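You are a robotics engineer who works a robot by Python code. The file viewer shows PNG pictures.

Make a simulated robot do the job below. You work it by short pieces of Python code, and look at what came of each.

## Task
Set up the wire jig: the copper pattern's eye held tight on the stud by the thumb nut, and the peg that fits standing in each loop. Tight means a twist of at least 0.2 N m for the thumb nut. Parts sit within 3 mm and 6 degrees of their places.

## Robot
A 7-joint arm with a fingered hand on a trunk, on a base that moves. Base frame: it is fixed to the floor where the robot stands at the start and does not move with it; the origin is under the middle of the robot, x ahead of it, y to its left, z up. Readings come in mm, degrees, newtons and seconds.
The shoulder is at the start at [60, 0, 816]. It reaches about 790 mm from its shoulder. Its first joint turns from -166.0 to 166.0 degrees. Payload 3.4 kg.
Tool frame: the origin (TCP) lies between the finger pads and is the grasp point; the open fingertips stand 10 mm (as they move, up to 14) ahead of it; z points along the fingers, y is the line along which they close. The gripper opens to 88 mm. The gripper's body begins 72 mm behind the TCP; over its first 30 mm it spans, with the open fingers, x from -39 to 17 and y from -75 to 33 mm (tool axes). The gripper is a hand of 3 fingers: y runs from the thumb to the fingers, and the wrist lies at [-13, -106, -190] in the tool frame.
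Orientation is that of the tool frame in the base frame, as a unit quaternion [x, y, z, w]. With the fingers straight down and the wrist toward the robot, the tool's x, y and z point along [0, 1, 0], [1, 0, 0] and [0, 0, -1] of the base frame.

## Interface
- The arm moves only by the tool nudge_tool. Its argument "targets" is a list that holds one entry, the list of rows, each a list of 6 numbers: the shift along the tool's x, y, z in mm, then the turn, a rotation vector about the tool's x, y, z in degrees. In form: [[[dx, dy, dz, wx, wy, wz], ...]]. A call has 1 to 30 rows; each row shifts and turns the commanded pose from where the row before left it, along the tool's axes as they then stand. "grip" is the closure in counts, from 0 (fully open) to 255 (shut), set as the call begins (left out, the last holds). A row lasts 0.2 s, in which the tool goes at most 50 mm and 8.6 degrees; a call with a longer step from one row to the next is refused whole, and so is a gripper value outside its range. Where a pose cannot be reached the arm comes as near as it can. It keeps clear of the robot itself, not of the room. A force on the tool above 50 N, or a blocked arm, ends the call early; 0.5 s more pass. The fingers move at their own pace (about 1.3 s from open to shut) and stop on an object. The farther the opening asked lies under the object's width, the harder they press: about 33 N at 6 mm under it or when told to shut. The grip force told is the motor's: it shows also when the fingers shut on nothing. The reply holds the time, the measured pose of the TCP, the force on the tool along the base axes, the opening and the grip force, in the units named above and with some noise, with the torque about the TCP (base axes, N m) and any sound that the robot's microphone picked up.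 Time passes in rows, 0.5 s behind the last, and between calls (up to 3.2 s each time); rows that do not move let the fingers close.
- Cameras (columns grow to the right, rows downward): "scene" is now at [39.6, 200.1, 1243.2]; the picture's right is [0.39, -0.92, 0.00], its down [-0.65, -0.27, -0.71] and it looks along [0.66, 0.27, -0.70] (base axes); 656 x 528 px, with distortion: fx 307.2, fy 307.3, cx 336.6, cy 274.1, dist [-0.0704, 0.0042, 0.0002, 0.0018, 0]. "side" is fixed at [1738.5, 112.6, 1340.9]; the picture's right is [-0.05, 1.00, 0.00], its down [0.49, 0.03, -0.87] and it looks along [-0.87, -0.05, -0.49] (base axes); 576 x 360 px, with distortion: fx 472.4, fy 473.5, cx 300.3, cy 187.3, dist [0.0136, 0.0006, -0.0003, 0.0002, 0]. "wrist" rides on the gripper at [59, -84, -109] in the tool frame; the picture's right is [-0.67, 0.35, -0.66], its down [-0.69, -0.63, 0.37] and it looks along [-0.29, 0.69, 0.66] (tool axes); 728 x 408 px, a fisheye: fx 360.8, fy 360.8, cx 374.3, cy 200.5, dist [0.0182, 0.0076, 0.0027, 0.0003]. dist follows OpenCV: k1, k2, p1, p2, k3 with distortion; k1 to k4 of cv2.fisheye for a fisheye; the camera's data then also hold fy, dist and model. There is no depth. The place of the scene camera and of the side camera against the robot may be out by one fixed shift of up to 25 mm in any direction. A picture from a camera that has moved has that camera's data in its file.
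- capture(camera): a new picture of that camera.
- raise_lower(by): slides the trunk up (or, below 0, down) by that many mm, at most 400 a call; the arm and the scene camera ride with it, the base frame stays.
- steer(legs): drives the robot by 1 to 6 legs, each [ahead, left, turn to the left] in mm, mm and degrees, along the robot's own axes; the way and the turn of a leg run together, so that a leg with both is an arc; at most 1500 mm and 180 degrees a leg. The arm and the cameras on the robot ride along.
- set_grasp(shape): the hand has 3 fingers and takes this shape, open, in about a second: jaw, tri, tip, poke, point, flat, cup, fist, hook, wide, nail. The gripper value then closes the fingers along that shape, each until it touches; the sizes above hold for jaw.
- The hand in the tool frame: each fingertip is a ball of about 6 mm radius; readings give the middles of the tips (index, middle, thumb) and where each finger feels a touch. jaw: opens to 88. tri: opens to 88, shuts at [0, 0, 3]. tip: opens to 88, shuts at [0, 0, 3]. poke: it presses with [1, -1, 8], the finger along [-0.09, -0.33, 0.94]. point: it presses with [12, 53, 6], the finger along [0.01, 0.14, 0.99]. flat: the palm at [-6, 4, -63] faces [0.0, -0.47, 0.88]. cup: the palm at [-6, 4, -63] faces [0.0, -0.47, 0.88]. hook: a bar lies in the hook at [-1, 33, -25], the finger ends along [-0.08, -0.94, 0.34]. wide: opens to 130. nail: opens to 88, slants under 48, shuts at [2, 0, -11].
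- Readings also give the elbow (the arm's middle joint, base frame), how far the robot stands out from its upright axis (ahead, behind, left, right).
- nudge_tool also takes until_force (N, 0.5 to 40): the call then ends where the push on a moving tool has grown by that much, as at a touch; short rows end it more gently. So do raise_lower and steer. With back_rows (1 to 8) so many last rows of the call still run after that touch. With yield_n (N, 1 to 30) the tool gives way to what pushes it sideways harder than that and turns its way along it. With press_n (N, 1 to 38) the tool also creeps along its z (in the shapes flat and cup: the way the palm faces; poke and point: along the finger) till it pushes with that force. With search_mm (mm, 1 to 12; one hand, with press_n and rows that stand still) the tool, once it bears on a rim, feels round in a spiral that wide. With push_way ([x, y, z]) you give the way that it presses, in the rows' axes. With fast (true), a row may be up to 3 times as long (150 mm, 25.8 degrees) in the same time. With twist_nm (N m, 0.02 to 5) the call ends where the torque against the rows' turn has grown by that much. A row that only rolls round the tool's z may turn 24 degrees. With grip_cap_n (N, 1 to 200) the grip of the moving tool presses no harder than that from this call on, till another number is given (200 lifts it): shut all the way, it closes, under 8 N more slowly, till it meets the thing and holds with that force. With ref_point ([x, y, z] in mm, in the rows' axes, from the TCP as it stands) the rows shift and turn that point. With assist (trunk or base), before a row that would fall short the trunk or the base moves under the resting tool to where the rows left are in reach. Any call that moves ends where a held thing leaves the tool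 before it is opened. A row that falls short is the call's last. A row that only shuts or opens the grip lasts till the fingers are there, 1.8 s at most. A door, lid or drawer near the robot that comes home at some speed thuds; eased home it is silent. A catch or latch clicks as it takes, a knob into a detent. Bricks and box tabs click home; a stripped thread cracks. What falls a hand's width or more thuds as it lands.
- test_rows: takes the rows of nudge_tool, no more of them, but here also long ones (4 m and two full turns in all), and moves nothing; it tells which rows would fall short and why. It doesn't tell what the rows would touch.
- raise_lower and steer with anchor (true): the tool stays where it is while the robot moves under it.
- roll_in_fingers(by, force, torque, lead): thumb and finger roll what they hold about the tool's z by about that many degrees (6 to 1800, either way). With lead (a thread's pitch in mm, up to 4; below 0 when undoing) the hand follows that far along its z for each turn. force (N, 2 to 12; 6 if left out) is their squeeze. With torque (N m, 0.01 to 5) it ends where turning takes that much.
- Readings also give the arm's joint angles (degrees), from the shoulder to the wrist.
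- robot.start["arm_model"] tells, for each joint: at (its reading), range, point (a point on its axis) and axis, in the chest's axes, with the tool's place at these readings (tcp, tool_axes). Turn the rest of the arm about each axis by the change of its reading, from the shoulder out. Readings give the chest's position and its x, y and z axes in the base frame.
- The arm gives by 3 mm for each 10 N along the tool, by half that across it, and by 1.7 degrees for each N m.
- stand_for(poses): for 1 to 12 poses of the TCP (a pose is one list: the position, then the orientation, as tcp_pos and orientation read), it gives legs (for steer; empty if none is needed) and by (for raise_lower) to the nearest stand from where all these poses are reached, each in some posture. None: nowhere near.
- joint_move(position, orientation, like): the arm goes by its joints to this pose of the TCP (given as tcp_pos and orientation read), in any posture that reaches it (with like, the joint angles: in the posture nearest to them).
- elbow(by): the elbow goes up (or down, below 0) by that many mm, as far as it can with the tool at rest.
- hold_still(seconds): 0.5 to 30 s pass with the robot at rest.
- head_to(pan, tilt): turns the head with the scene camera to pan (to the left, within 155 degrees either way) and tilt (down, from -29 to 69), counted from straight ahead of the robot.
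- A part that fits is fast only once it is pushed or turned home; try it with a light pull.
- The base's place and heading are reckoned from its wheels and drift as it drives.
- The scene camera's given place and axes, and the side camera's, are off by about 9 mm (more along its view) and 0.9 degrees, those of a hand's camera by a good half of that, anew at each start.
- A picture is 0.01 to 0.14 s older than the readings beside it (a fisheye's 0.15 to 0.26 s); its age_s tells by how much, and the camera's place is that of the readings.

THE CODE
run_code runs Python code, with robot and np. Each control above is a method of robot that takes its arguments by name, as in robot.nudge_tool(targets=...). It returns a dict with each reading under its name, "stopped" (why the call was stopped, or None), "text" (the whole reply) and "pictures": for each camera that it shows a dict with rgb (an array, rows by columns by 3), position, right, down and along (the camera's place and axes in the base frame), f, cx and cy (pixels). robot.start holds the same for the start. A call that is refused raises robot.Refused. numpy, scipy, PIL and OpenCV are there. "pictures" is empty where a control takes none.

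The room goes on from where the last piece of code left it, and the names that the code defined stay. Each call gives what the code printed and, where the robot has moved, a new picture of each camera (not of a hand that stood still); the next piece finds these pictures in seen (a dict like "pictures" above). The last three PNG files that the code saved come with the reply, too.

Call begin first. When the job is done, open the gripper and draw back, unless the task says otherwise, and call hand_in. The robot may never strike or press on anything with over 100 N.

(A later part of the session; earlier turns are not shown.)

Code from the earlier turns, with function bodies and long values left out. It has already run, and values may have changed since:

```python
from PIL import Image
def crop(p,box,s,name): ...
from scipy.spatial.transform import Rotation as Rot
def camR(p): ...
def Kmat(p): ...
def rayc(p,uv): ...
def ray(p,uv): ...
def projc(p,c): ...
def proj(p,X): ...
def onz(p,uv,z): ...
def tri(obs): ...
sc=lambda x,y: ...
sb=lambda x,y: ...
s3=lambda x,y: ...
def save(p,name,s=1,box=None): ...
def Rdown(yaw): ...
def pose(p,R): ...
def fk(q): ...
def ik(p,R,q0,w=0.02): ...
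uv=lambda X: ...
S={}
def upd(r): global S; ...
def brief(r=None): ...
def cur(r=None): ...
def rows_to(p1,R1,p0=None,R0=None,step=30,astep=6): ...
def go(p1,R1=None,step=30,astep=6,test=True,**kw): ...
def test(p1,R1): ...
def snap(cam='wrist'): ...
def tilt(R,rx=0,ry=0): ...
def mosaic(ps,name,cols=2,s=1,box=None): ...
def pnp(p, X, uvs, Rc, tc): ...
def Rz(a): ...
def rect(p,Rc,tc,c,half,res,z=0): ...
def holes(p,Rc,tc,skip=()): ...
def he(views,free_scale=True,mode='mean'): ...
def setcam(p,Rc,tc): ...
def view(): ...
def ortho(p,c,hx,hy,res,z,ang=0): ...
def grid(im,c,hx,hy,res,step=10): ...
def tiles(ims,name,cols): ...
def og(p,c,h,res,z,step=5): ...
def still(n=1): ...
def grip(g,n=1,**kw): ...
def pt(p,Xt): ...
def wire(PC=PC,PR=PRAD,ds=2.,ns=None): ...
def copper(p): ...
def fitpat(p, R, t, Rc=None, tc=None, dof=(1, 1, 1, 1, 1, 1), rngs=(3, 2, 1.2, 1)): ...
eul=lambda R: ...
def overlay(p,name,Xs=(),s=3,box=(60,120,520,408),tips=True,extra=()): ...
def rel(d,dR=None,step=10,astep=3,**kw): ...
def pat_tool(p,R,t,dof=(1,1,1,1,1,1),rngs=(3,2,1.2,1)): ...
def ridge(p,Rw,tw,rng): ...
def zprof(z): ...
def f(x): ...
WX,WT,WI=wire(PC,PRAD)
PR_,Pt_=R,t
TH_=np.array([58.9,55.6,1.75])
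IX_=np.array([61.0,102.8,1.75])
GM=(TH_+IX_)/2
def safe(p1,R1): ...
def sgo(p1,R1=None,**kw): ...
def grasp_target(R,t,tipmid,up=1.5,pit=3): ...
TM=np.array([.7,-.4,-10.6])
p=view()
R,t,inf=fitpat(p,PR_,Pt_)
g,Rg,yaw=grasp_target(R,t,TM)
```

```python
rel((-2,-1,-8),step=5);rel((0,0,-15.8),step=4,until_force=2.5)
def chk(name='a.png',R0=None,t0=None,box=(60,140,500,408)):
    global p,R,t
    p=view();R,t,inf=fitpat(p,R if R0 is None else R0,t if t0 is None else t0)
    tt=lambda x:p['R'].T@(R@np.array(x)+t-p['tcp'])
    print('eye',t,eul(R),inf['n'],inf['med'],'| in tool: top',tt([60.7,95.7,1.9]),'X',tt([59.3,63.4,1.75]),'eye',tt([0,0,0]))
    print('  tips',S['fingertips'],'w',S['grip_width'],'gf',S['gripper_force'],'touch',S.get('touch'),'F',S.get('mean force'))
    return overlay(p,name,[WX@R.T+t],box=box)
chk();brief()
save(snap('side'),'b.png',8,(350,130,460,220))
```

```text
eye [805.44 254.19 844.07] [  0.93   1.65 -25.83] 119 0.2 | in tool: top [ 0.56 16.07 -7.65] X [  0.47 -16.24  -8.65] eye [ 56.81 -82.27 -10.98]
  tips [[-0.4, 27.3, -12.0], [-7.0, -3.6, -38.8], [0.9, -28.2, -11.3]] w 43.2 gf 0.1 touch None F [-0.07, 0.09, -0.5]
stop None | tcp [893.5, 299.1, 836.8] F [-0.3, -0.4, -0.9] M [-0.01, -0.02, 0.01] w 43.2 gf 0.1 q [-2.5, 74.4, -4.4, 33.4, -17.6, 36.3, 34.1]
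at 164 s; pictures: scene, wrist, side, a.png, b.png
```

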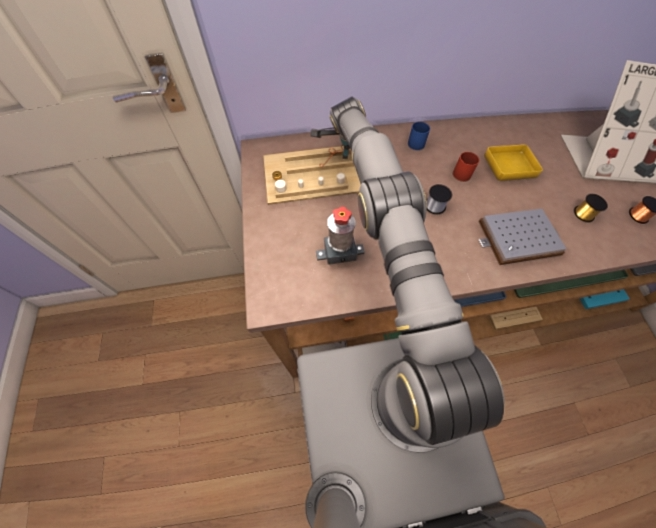

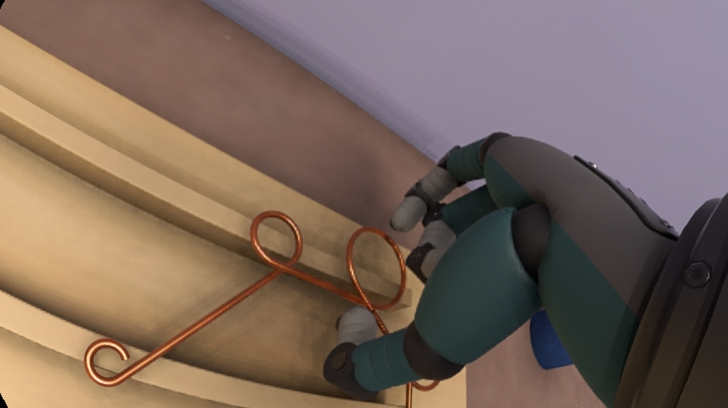

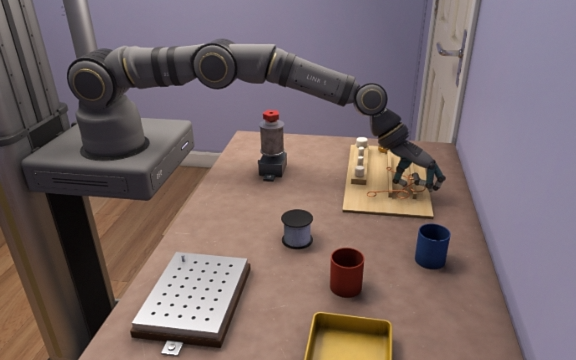

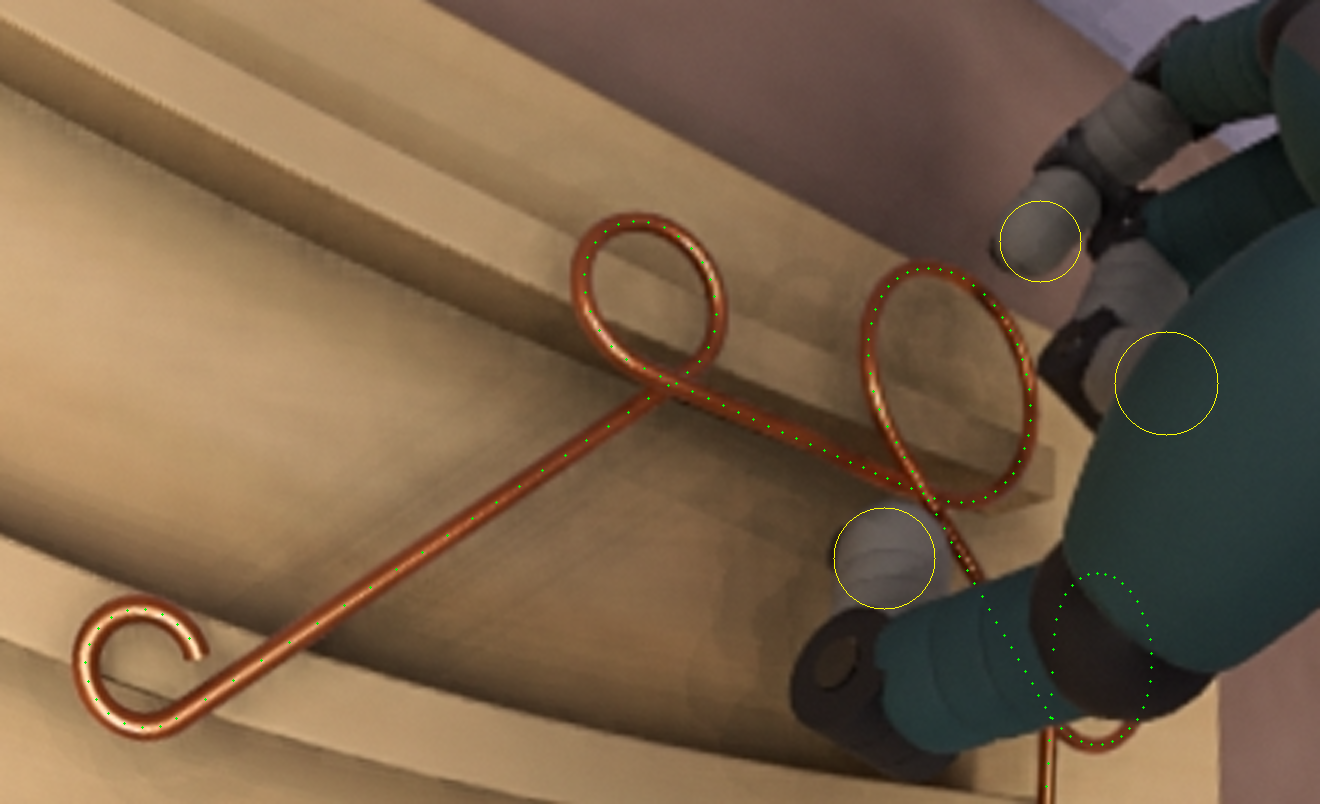

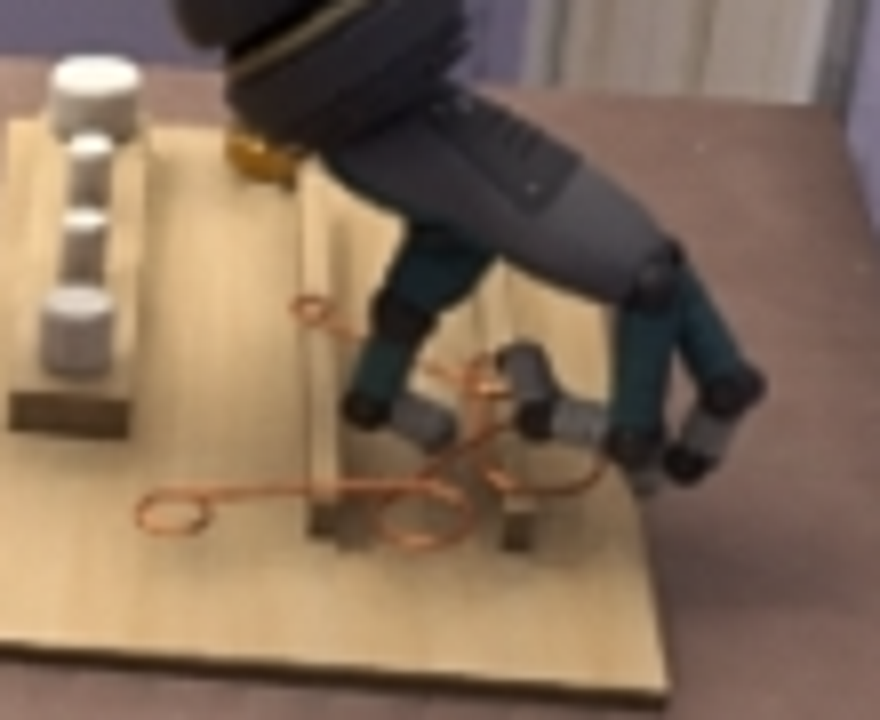

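```python
rel((0,0,-1.0),step=4)
ims=[]
for g_ in (145,157,168):
    grip(g_,4,grip_cap_n=5);ims.append(chk(None,box=(240,190,460,370)))
    if abs(eul(R)[0]-1)>4:break
tiles(ims,'a.png',3)
```

```text
eye [805.78 254.72 844.34] [  0.95   1.69 -25.98] 119 0.19 | in tool: top [ 0.91 16.26 -9.37] X [  0.9  -16.05 -10.34] eye [ 57.39 -81.95 -12.55]
  tips [[0.9, 24.6, -10.2], [-7.0, -3.6, -38.8], [-0.4, -26.0, -10.5]] w 39.0 gf 0.1 touch None F [0.07, -0.04, -0.04]
eye [806.51 255.06 848.86] [ -5.76  -1.87 -25.51] 120 0.22 | in tool: top [ 1.04 16.91 -6.17] X [  0.85 -15.08 -10.82] eye [ 56.87 -81.15 -16.79]
  tips [[1.6, 20.9, -10.6], [-7.1, -3.2, -42.0], [0.9, -23.3, -12.3]] w 32.0 gf 0.3 touch [[1.3, 16.4, -5.5], None, [1.1, -18.4, -11.0]] F [0.5, 0.59, 0.86]
at 168 s; pictures: scene, wrist, side, a.png
```

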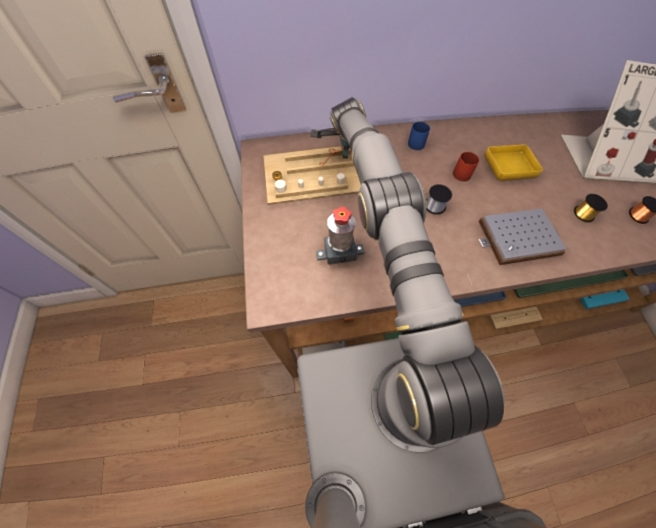

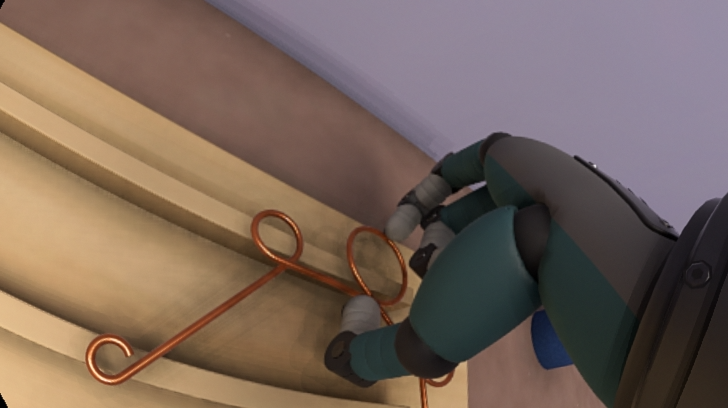

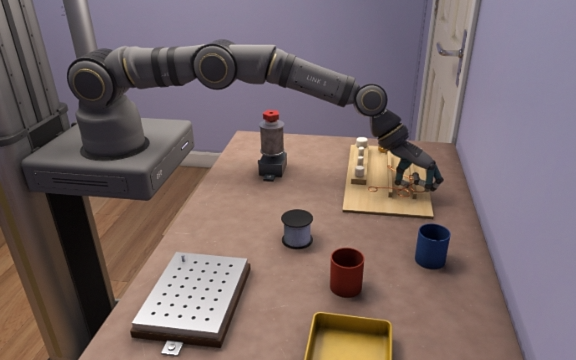

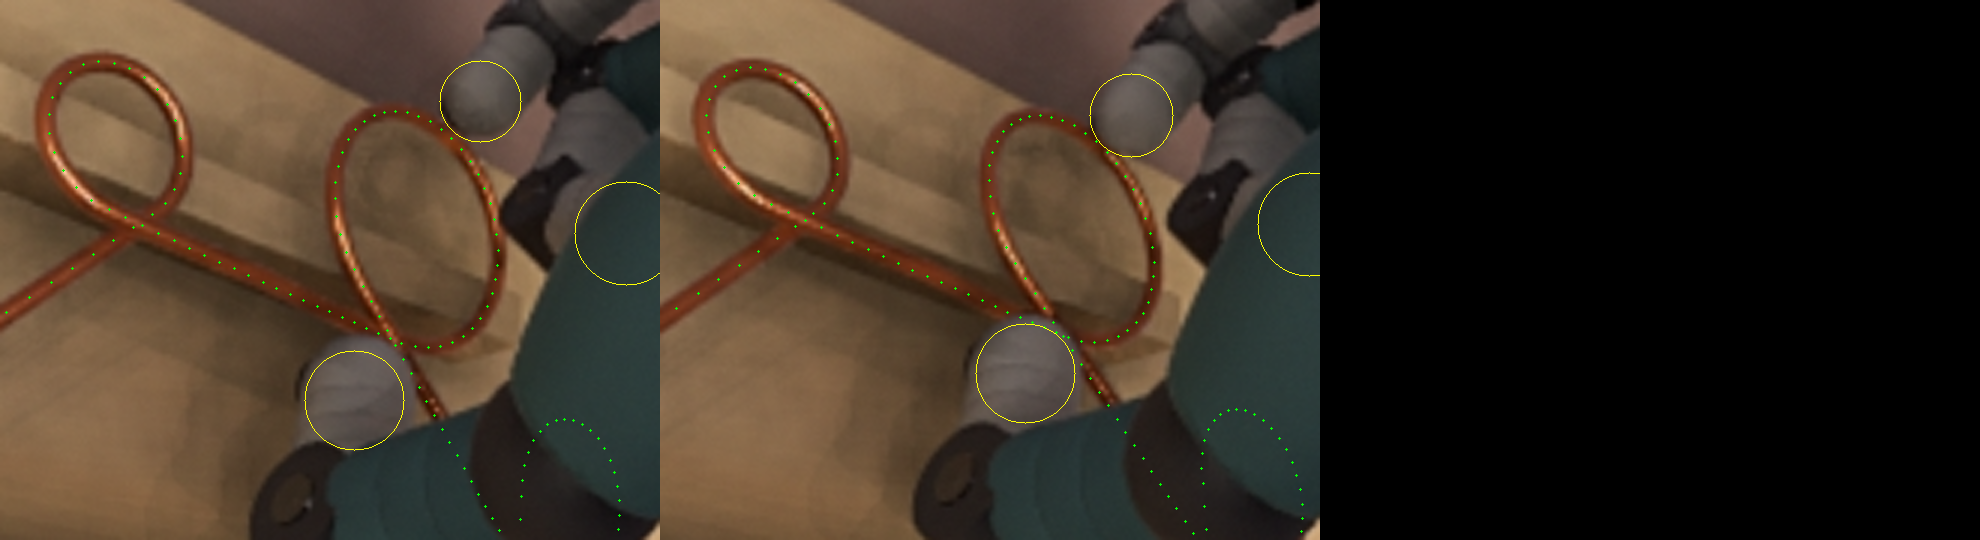

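```python
grip(168,4,grip_cap_n=5);chk()
for i in range(2):
    upd(robot.hold_still(seconds=2));chk()
save(snap('side'),'b.png',8,(350,130,460,220))
```

```text
eye [806.01 256.32 850.52] [ -7.81  -2.61 -25.89] 121 0.24 | in tool: top [ 1.26 17.18 -5.35] X [  1.39 -14.62 -11.15] eye [ 57.99 -80.04 -18.61]
  tips [[1.3, 21.0, -10.6], [-7.8, -2.8, -41.4], [0.5, -21.6, -11.5]] w 30.6 gf 1.8 touch [[0.3, 18.1, -5.5], None, [2.3, -17.2, -11.2]] F [0.48, -0.25, 0.89]
eye [805.44 257.94 851.81] [ -9.03  -3.13 -26.69] 121 0.23 | in tool: top [ 0.9  17.27 -5.15] X [  1.52 -14.4  -11.61] eye [ 59.09 -78.88 -19.84]
  tips [[1.3, 21.0, -10.6], [-7.8, -2.8, -41.4], [0.5, -21.6, -11.5]] w 30.2 gf 0.3 touch [[1.0, 19.1, -5.1], None, [1.4, -17.1, -11.5]] F [-0.13, -0.15, 0.1]
eye [805.44 257.96 851.85] [ -9.07  -3.16 -26.68] 121 0.24 | in tool: top [ 0.91 17.29 -5.15] X [  1.53 -14.38 -11.64] eye [ 59.1  -78.86 -19.88]
  tips [[1.3, 21.0, -10.6], [-7.8, -2.8, -41.4], [0.5, -21.6, -11.5]] w 30.2 gf 1.1 touch [[0.4, 18.4, -5.0], None, [0.9, -16.6, -12.5]] F [0.03, 0.19, 0.08]
at 175 s; pictures: scene, wrist, side, a.png, b.png
```

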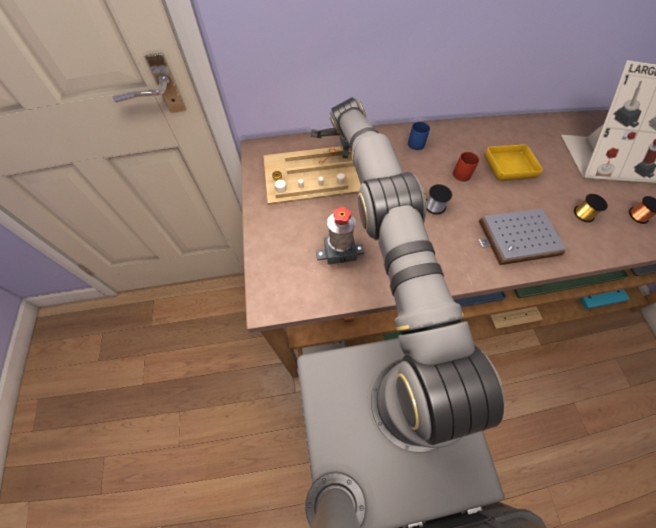

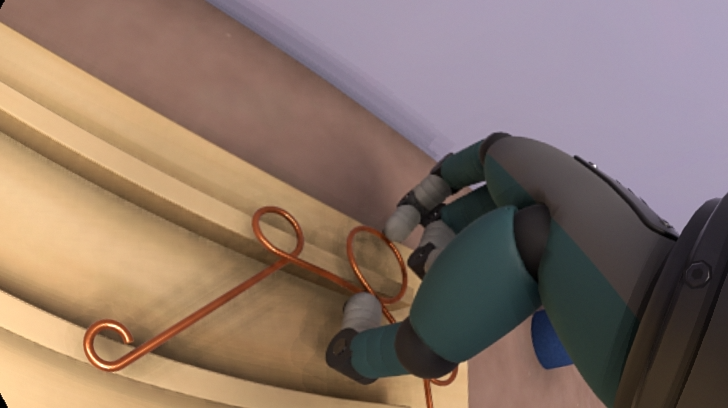

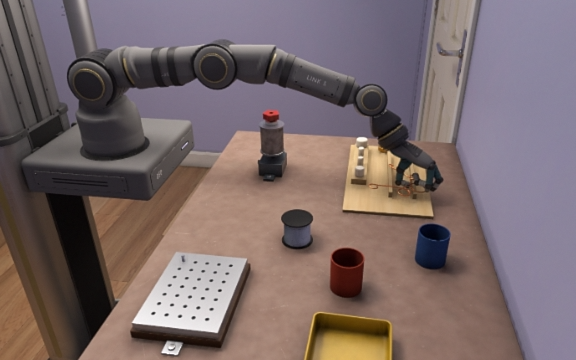

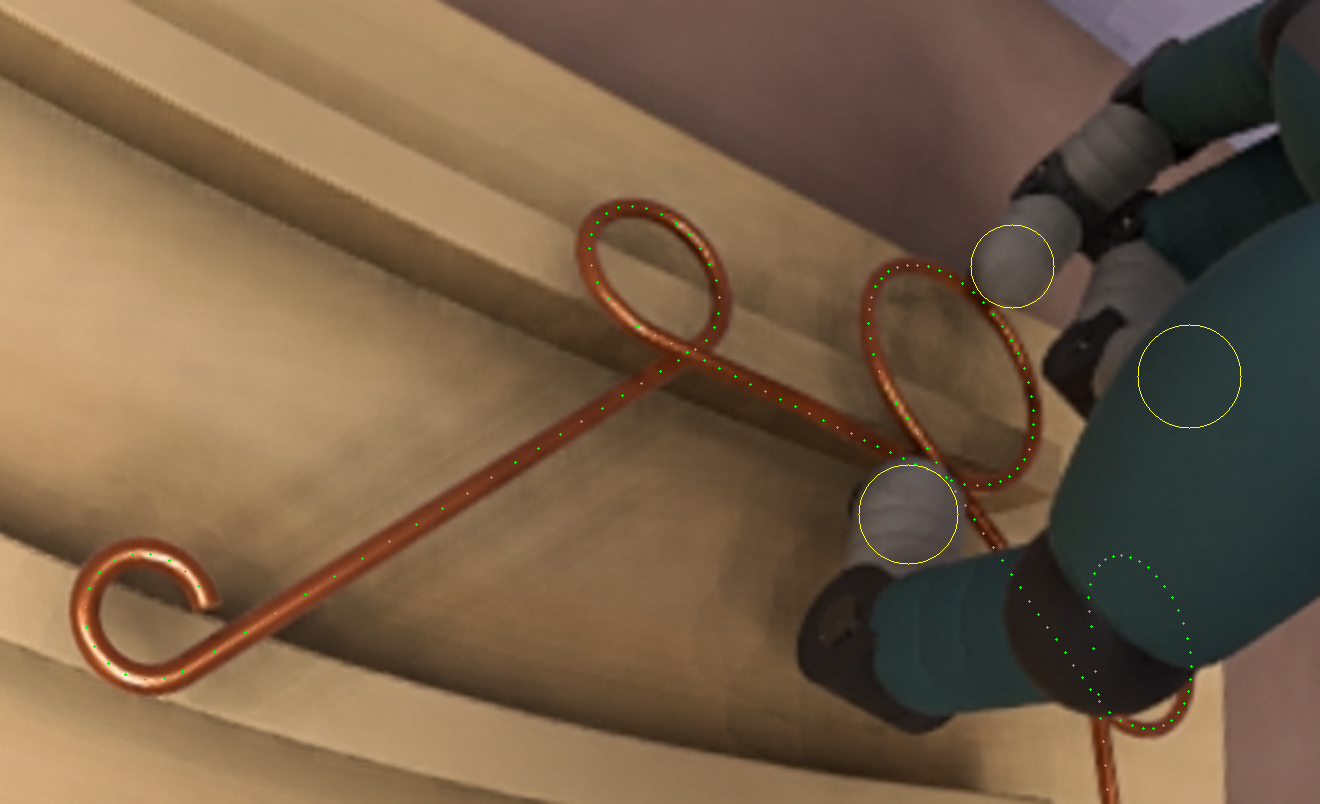

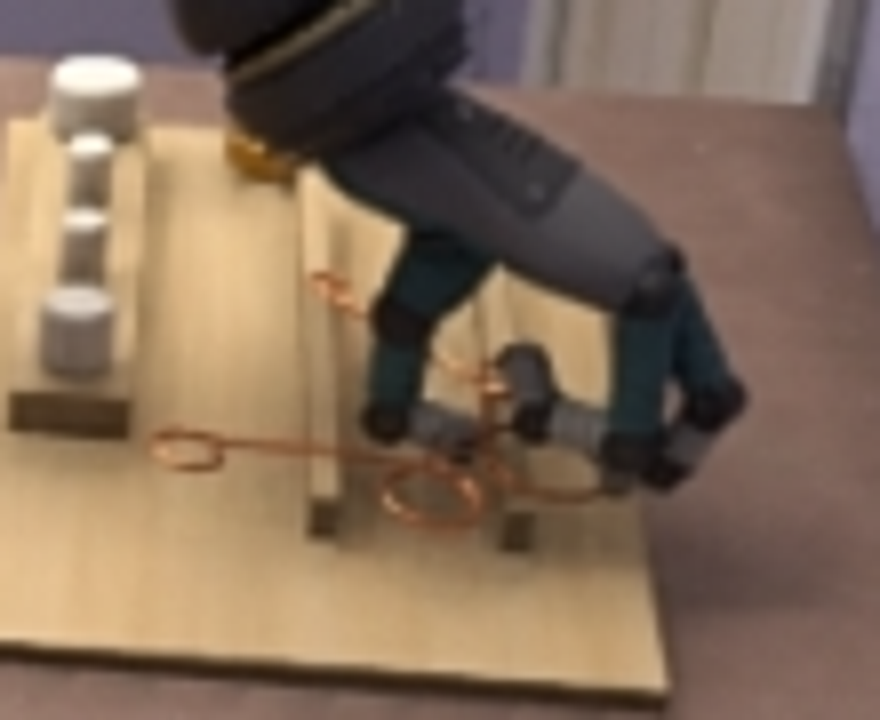

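```python
grip(180,4,grip_cap_n=4);chk()
for i in range(2):
    upd(robot.hold_still(seconds=2));chk()
save(snap('side'),'b.png',8,(350,130,460,220))
```

```text
eye [803.4  259.13 852.76] [-10.78  -3.9  -27.  ] 121 0.18 | in tool: top [ 1.24 17.01 -4.02] X [  2.19 -14.46 -11.4 ] eye [ 60.36 -78.25 -20.71]
  tips [[0.8, 20.1, -10.2], [-6.2, -3.0, -44.5], [2.3, -21.4, -11.5]] w 29.2 gf 2.9 touch [[2.0, 16.5, -3.8], None, [2.0, -16.8, -11.2]] F [-0.09, 0.16, 0.53]
eye [803.38 259.15 852.76] [-10.79  -3.86 -27.02] 121 0.25 | in tool: top [ 1.25 17.   -4.02] X [  2.2  -14.46 -11.41] eye [ 60.38 -78.23 -20.77]
  tips [[0.8, 20.1, -10.2], [-6.2, -3.0, -44.5], [2.3, -21.4, -11.5]] w 29.2 gf 3.2 touch [[1.7, 17.3, -4.4], None, [1.8, -17.6, -11.4]] F [0.06, 0.02, 0.26]
eye [804.49 260.17 850.04] [ -8.39  -3.16 -26.64] 116 0.21 | in tool: top [ 1.78 19.42 -4.43] X [  2.37 -12.33 -10.52] eye [ 59.88 -76.95 -18.03]
  tips [[2.2, 17.6, -10.3], [-6.2, -3.0, -44.5], [1.6, -21.0, -11.5]] w 27.1 gf 2.9 touch None F [0.04, -0.32, 0.25]
at 181 s; pictures: scene, wrist, side, a.png, b.png
```

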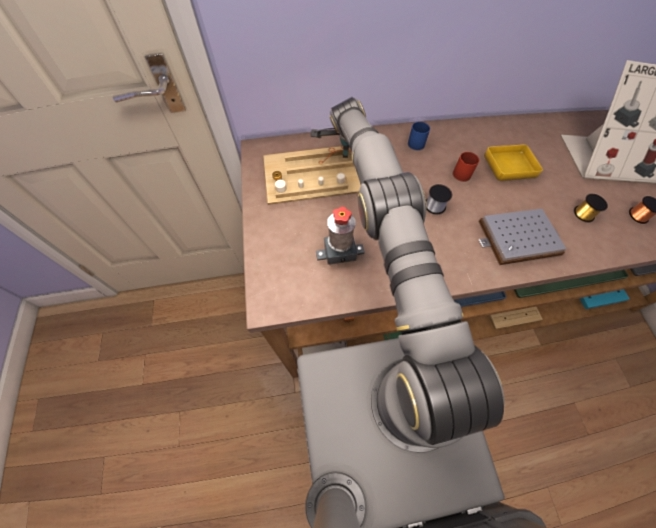

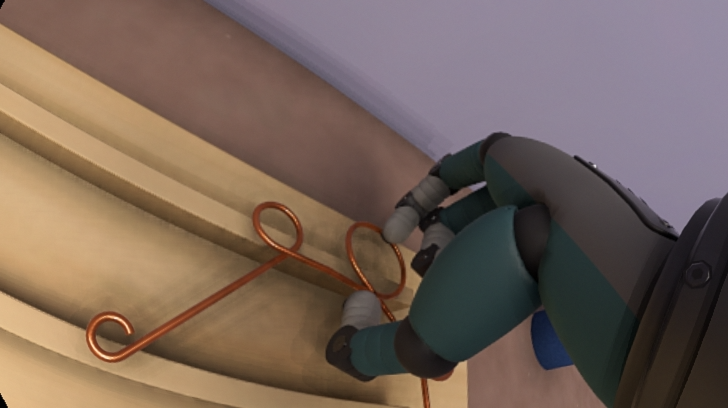

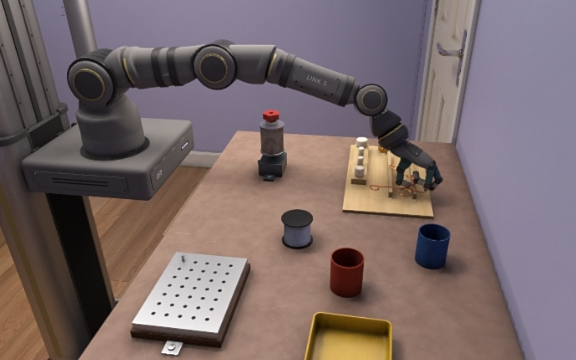

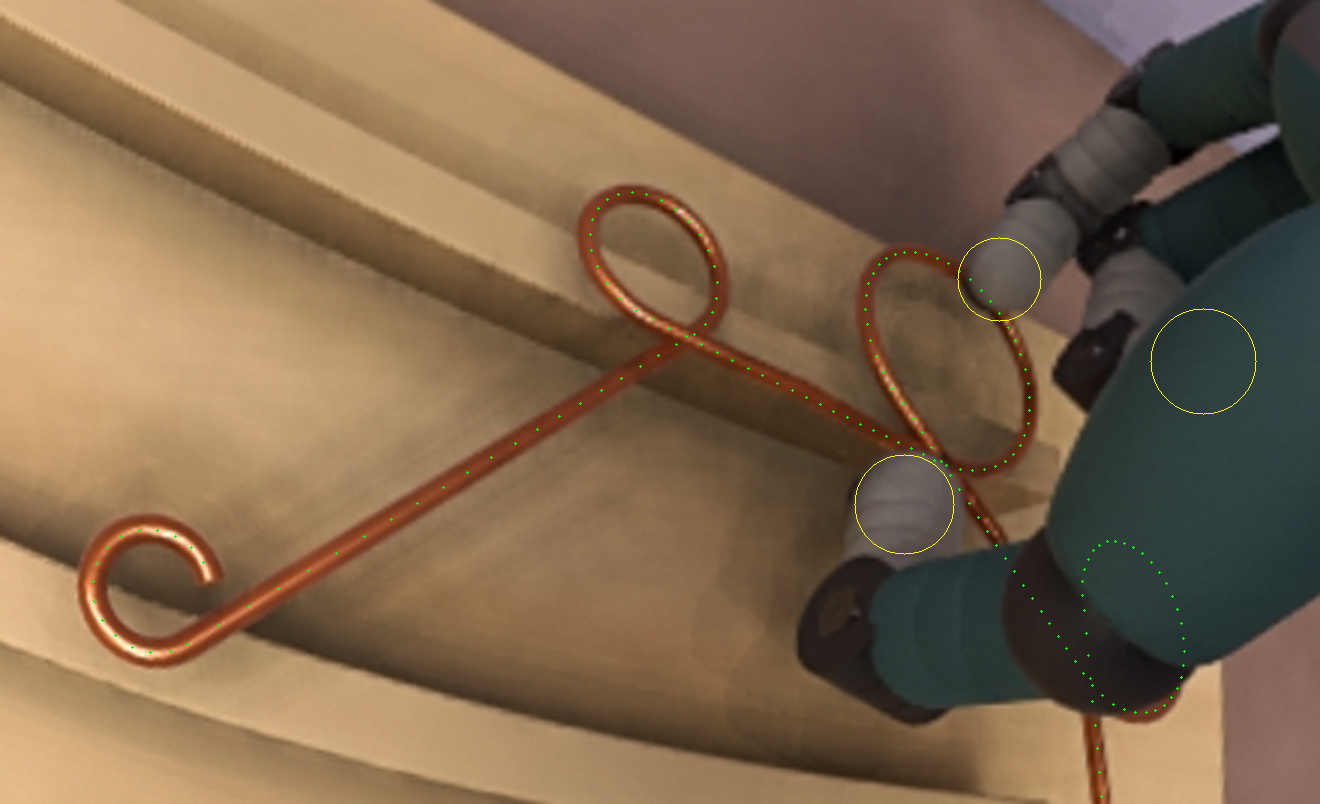

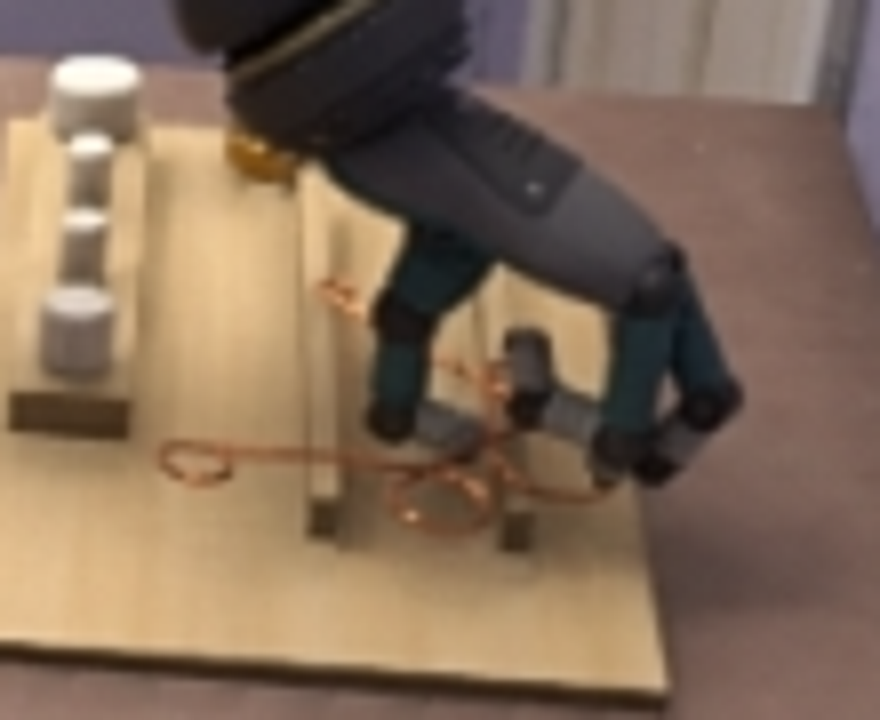

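```python
grip(160,3);grip(145,3);grip(128,3);chk(R0=PR_,t0=Pt_+[0,4,0])
rel((0,0,30),step=6)
upd(robot.set_grasp(shape='tip'));grip(125,8);print(S['fingertips'],S['grip_width'])
chk();brief()
Image.fromarray(grid(ortho(p,(878,265),90,70,.16,843),(878,265),90,70,.16)).save('b.png')
```

```text
eye [815.31 236.12 852.49] [11.58 13.32 -8.39] 18 0.26 | in tool: top [ 11.03  17.1  -22.26] X [  2.86 -13.85 -17.68] eye [ 38.9  -92.76 -21.28]
  tips [[0.8, 26.8, -9.4], [-7.4, -3.1, -39.8], [-0.2, -28.6, -11.8]] w 43.6 gf 0.0 touch None F [-0.02, 0.08, -0.32]
[[-0.3, 27.4, 2.3], [-7.1, -2.6, -38.8], [0.0, -28.7, 3.4]] 44.4
eye [812.31 249.42 834.42] [ 22.3    6.86 -13.18] 37 0.38 | in tool: top [10.14 17.92  1.44] X [  5.01 -12.17  12.1 ] eye [ 49.38 -85.34  26.85]
  tips [[-0.3, 27.4, 2.3], [-7.1, -2.6, -38.8], [0.0, -28.7, 3.4]] w 44.4 gf 0.0 touch None F [-0.11, -0.46, -0.26]
stop None | tcp [895.1, 299.4, 865.8] F [-0.6, 0.2, -0.4] M [-0.01, -0.01, -0.01] w 44.4 gf 0.0 q [-2.3, 71.1, -3.9, 34.1, -17.2, 38.7, 32.7]
at 190 s; pictures: scene, wrist, side, a.png, b.png
```

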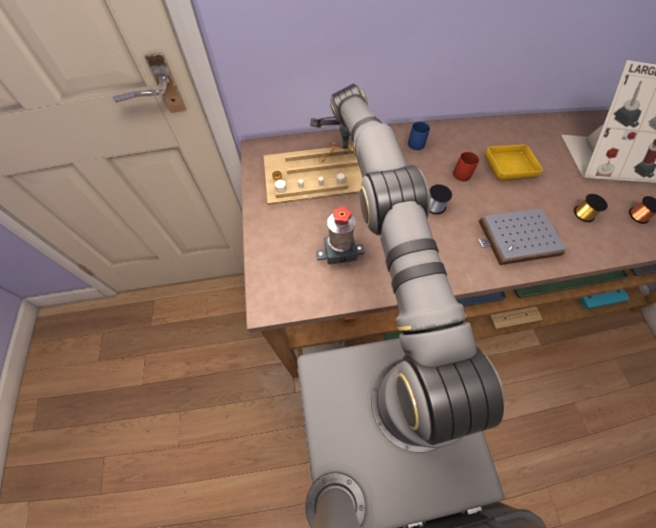

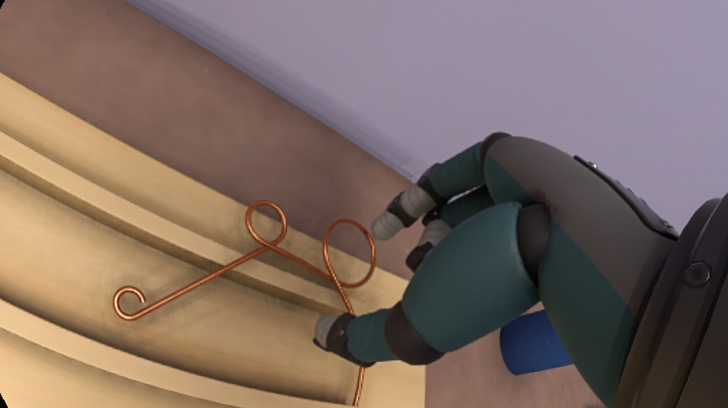

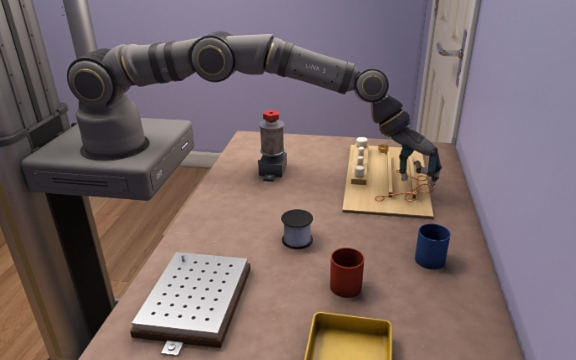

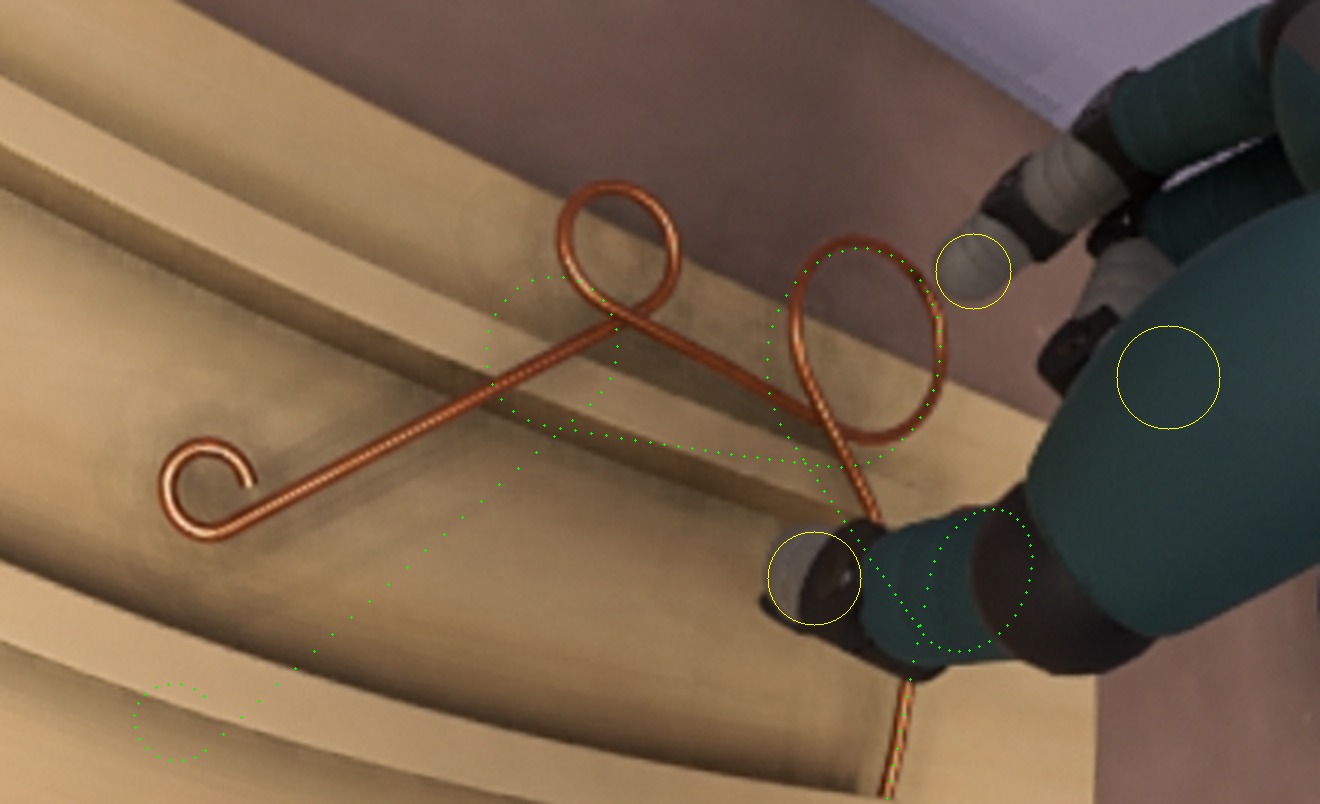

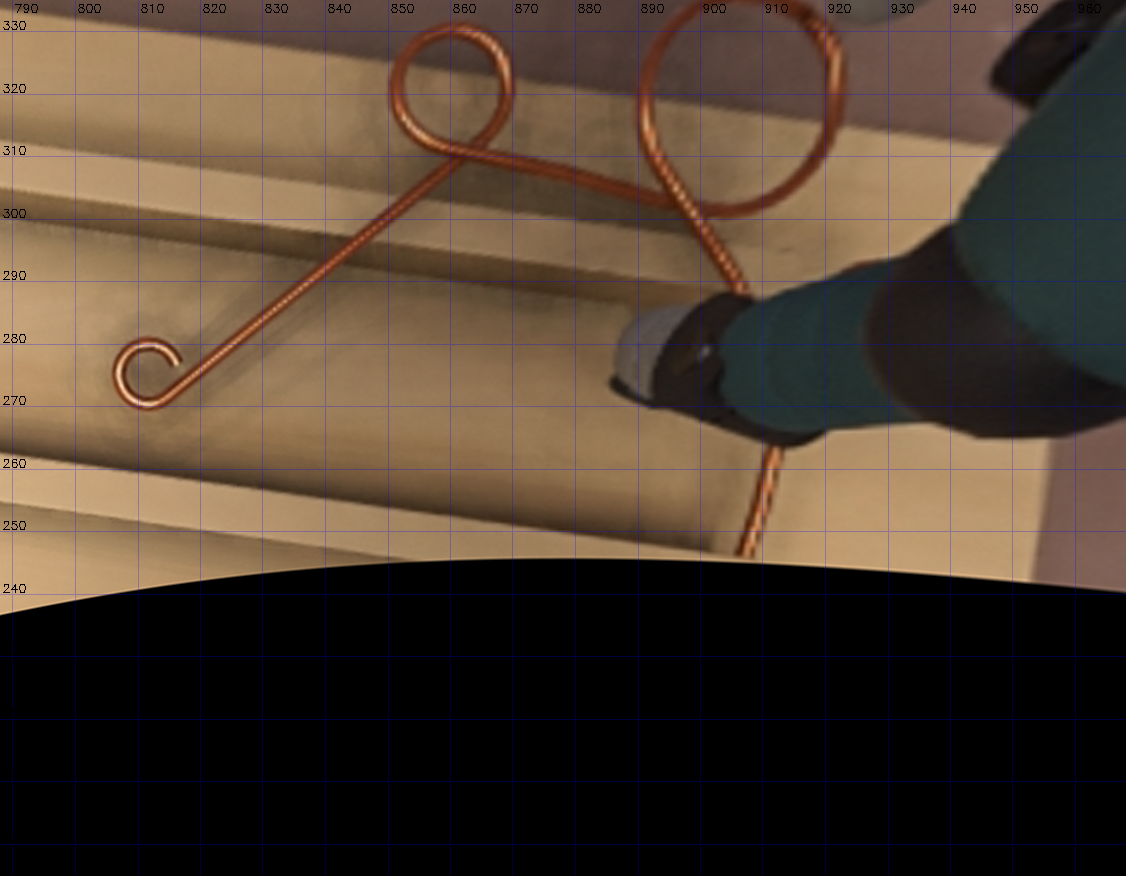

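```python
rel((0,-20,30));sgo((925,275,920),Rdown(78));p=view()
R,t,inf=fitpat(p,Rot.from_euler('xyz',[1,1.5,-28],degrees=True).as_matrix(),np.array([811.5,275,843]),rngs=(4,3,2,1.2,1));print(t,eul(R),inf['n'],inf['med']);PR_,Pt_=R,t
Image.fromarray(grid(ortho(p,(878,275),90,70,.16,843),(878,275),90,70,.16)).save('b.png')
sgo((920,100,980),Rdown(75));upd(robot.set_grasp(shape='point'));print(S['fingertips'])
Rq=tilt(Rdown(75),-15,0);tip=np.array(S['fingertips'][0])
sgo(np.array([915,80,850.])-Rq@tip,Rq,step=20);brief()
r=rel((0,0,-35),step=2,until_force=2);print(r['text']);print('tip',cur()[0]+cur()[1]@S['fingertips'][0])
```

```text
[811.35 276.28 839.96] [  6.49   4.24 -28.49] 174 0.17
[[11.9, 56.9, -2.8], [-8.4, -7.4, -43.4], [15.3, 28.7, -22.9]]
stop None | tcp [913.2, 24.8, 830.6] F [-1.5, -1.2, 0.1] M [0.03, 0.02, 0.0] w 0.3 gf 0.1 q [31.6, 24.9, 16.6, 138.0, -5.8, -33.5, -6.4]
STOPPED stopped in row 14: the force on the tool changed by as much as was asked; the commanded pose now lies on the row's line, as far along as the tool got
clock: 202.9
tcp_pos: [913.2, 22.6, 809.7]
orientation: [0.13, 0.982, 0.134, 0.018]
force: [-0.6, -0.3, 1.7]
moment: [0.05, -0.01, 0.01]
grip_width: 80.8
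gripper_force: 0.1
shape: point
fingertips: [[11.8, 52.6, -1.7], [-8.3, -5.2, -47.1], [15.1, 26.4, -22.6]]
touch: [[12.3, 51.8, 4.9], -, -]
joint angles: [30.8, 29.9, 15.4, 137.1, -5.7, -37.7, -7.8]
elbow: [878.0, -240.9, 1254.1]
joints allow a turn about the tool's z of: [340.0, -330.0]
trunk travel left (down, up): [-519.0, 71.0]
robot x, y, heading: [776.1, -428.3, 82.0]
stands out: [528.0, 270.0, 257.0, 259.0]
chest position: [774.0, -431.1, 1045.4]
chest axes: [[0.1395, 0.9902, 0.0003], [-0.9902, 0.1395, -0.0004], [-0.0004, -0.0003, 1.0]]
head pan, tilt: [-10.1, 62.0]
stopped in row 14: the force on the tool changed by as much as was asked; the commanded pose now lies on the row's line, as far along as the tool got
tip [914.87  74.16 825.43]
at 203 s; pictures: scene, wrist, side, b.png
```

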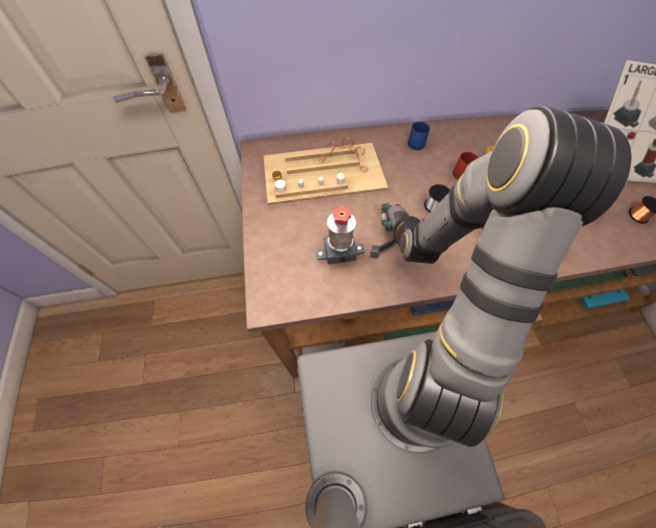

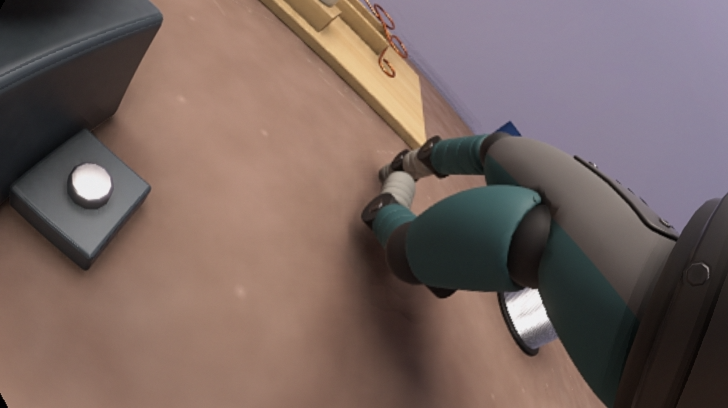

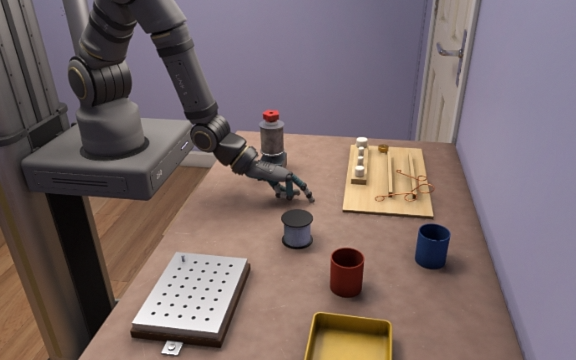

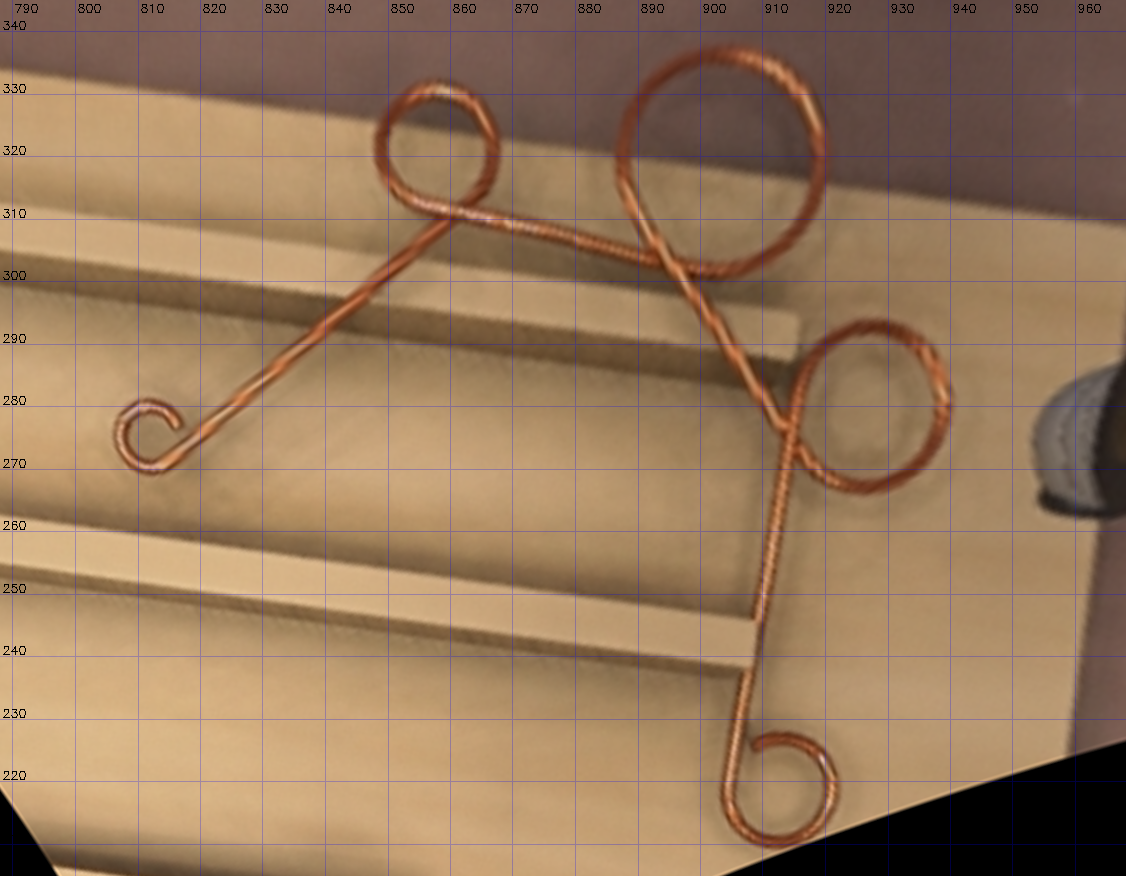

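```python
def mf(s=1.0):
    r=upd(robot.hold_still(seconds=s));return np.array(r.get('mean force',r['force']))
print(mf())
rel((0,0,-2),step=1);print(mf(),S['fingertips'][0],S.get('touch'))
for i in range(5):
    r=rel((3,-.8,0),step=1);print('end',r['force'],'mean',mf(),'later',mf(2),S['fingertips'][0],S.get('touch'))
rel((0,0,25),step=8);print('free',mf(2))
rel((30,0,120),step=20);brief()
```

```text
[-0.27  0.29  1.46]
[ 0.17 -0.53  4.06] [11.0, 53.0, -0.1] [[11.7, 52.3, 3.9], None, None]
end [-0.9, 0.4, 3.2] mean [-1.52  0.3   3.98] later [-1.07  0.18  4.04] [11.0, 52.4, -0.8] [[11.4, 51.2, 3.5], None, None]
end [-1.9, -0.2, 3.7] mean [-1.45  0.14  4.  ] later [-1.02  0.57  3.99] [11.4, 52.3, 0.8] [[12.0, 50.9, 3.6], None, None]
end [-2.9, 0.8, 4.2] mean [-1.64  0.41  5.04] later [-1.43 -0.15  5.7 ] [11.0, 52.6, 0.9] [[12.2, 52.2, 4.0], None, None]
end [-2.2, 1.0, 5.0] mean [-1.39  0.13  4.08] later [-0.79  0.06  3.88] [11.6, 53.0, 0.2] [[12.4, 52.5, 3.6], None, None]
end [-0.4, 0.7, 1.4] mean [-0.97 -0.13  4.09] later [-0.88  0.28  3.79] [10.5, 51.6, 0.4] [[10.9, 51.3, 3.4], None, None]
free [ 0.13  0.04 -0.15]
stop None | tcp [957.7, 18.9, 952.7] F [-0.1, 0.2, -0.2] M [-0.01, -0.02, -0.01] w 80.6 gf 0.0 q [51.9, 1.3, 28.4, 134.4, -63.1, -14.3, 51.5]
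at 232 s; pictures: scene, wrist, side
```

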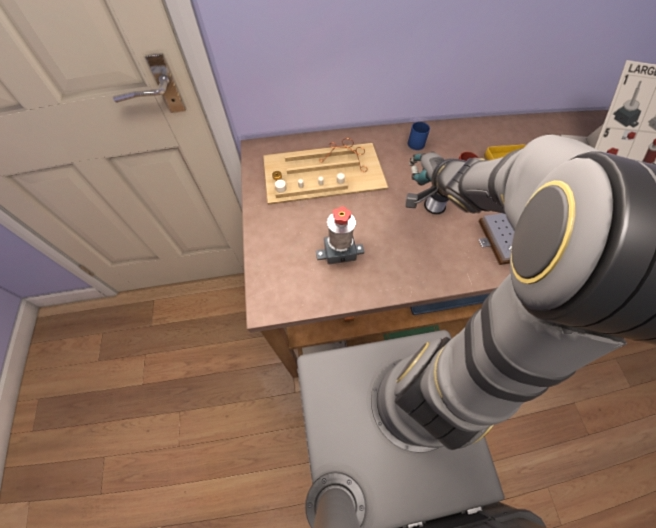

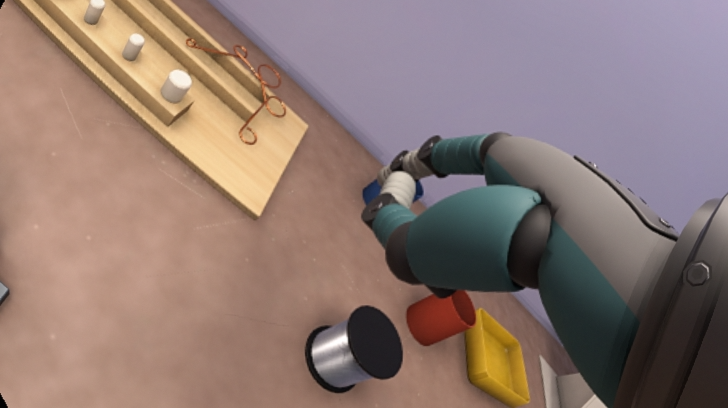

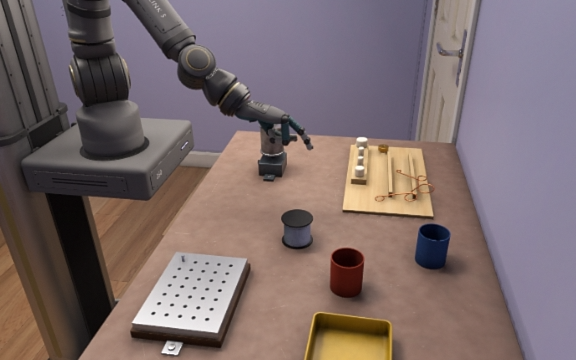

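```python
sgo((1000,60,1080),Rdown(80));upd(robot.set_grasp(shape='tip'));sgo((1130,30,1130),Rdown(88));brief()
SV=[];WV=[]
for sh,g_ in [('tip',0),('tip',30),('tip',70),('jaw',30),('tri',30),('tri',70),('wide',40),('wide',100)]:
    if S['shape']!=sh:upd(robot.set_grasp(shape=sh))
    grip(g_,8,grip_cap_n=200);p=view();WV.append(p);SV.append(snap('side'));print(sh,g_,S['grip_width'],S['fingertips'])
mosaic(SV,'a.png',4,4.4,(225,15,335,115));mosaic(WV,'b.png',4,1.7,(250,120,530,408))
```

```text
stop None | tcp [1130.9, 30.0, 1130.5] F [-0.5, 0.3, 0.3] M [0.0, -0.02, 0.01] w 81.5 gf 0.0 q [41.8, 29.4, -1.2, 55.0, -150.6, -71.8, 127.6]
tip 0 81.5 [[-0.5, 48.2, 2.0], [-6.8, -2.3, -39.9], [0.2, -50.1, 1.3]]
tip 30 79.7 [[0.1, 45.0, 2.9], [-6.4, -2.7, -39.2], [-0.1, -45.4, 2.3]]
tip 70 64.3 [[0.6, 38.2, 4.3], [-7.8, -2.6, -40.1], [-0.2, -37.5, 3.2]]
jaw 30 78.3 [[4.9, 44.2, 3.1], [-9.2, 44.6, 3.0], [0.4, -45.1, 3.2]]
tri 30 77.1 [[7.1, 45.6, 2.2], [-7.4, 45.2, 3.1], [0.6, -45.7, 3.5]]
tri 70 62.7 [[7.1, 38.2, 4.6], [-7.2, 37.8, 3.3], [0.5, -37.6, 2.4]]
wide 40 108.5 [[5.1, 60.3, -3.7], [-9.4, 60.7, -4.3], [0.1, -60.8, -3.6]]
wide 100 80.1 [[5.0, 45.3, 3.2], [-9.5, 46.0, 3.6], [0.2, -45.8, 0.8]]
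at 260 s; pictures: scene, wrist, side, a.png, b.png
```

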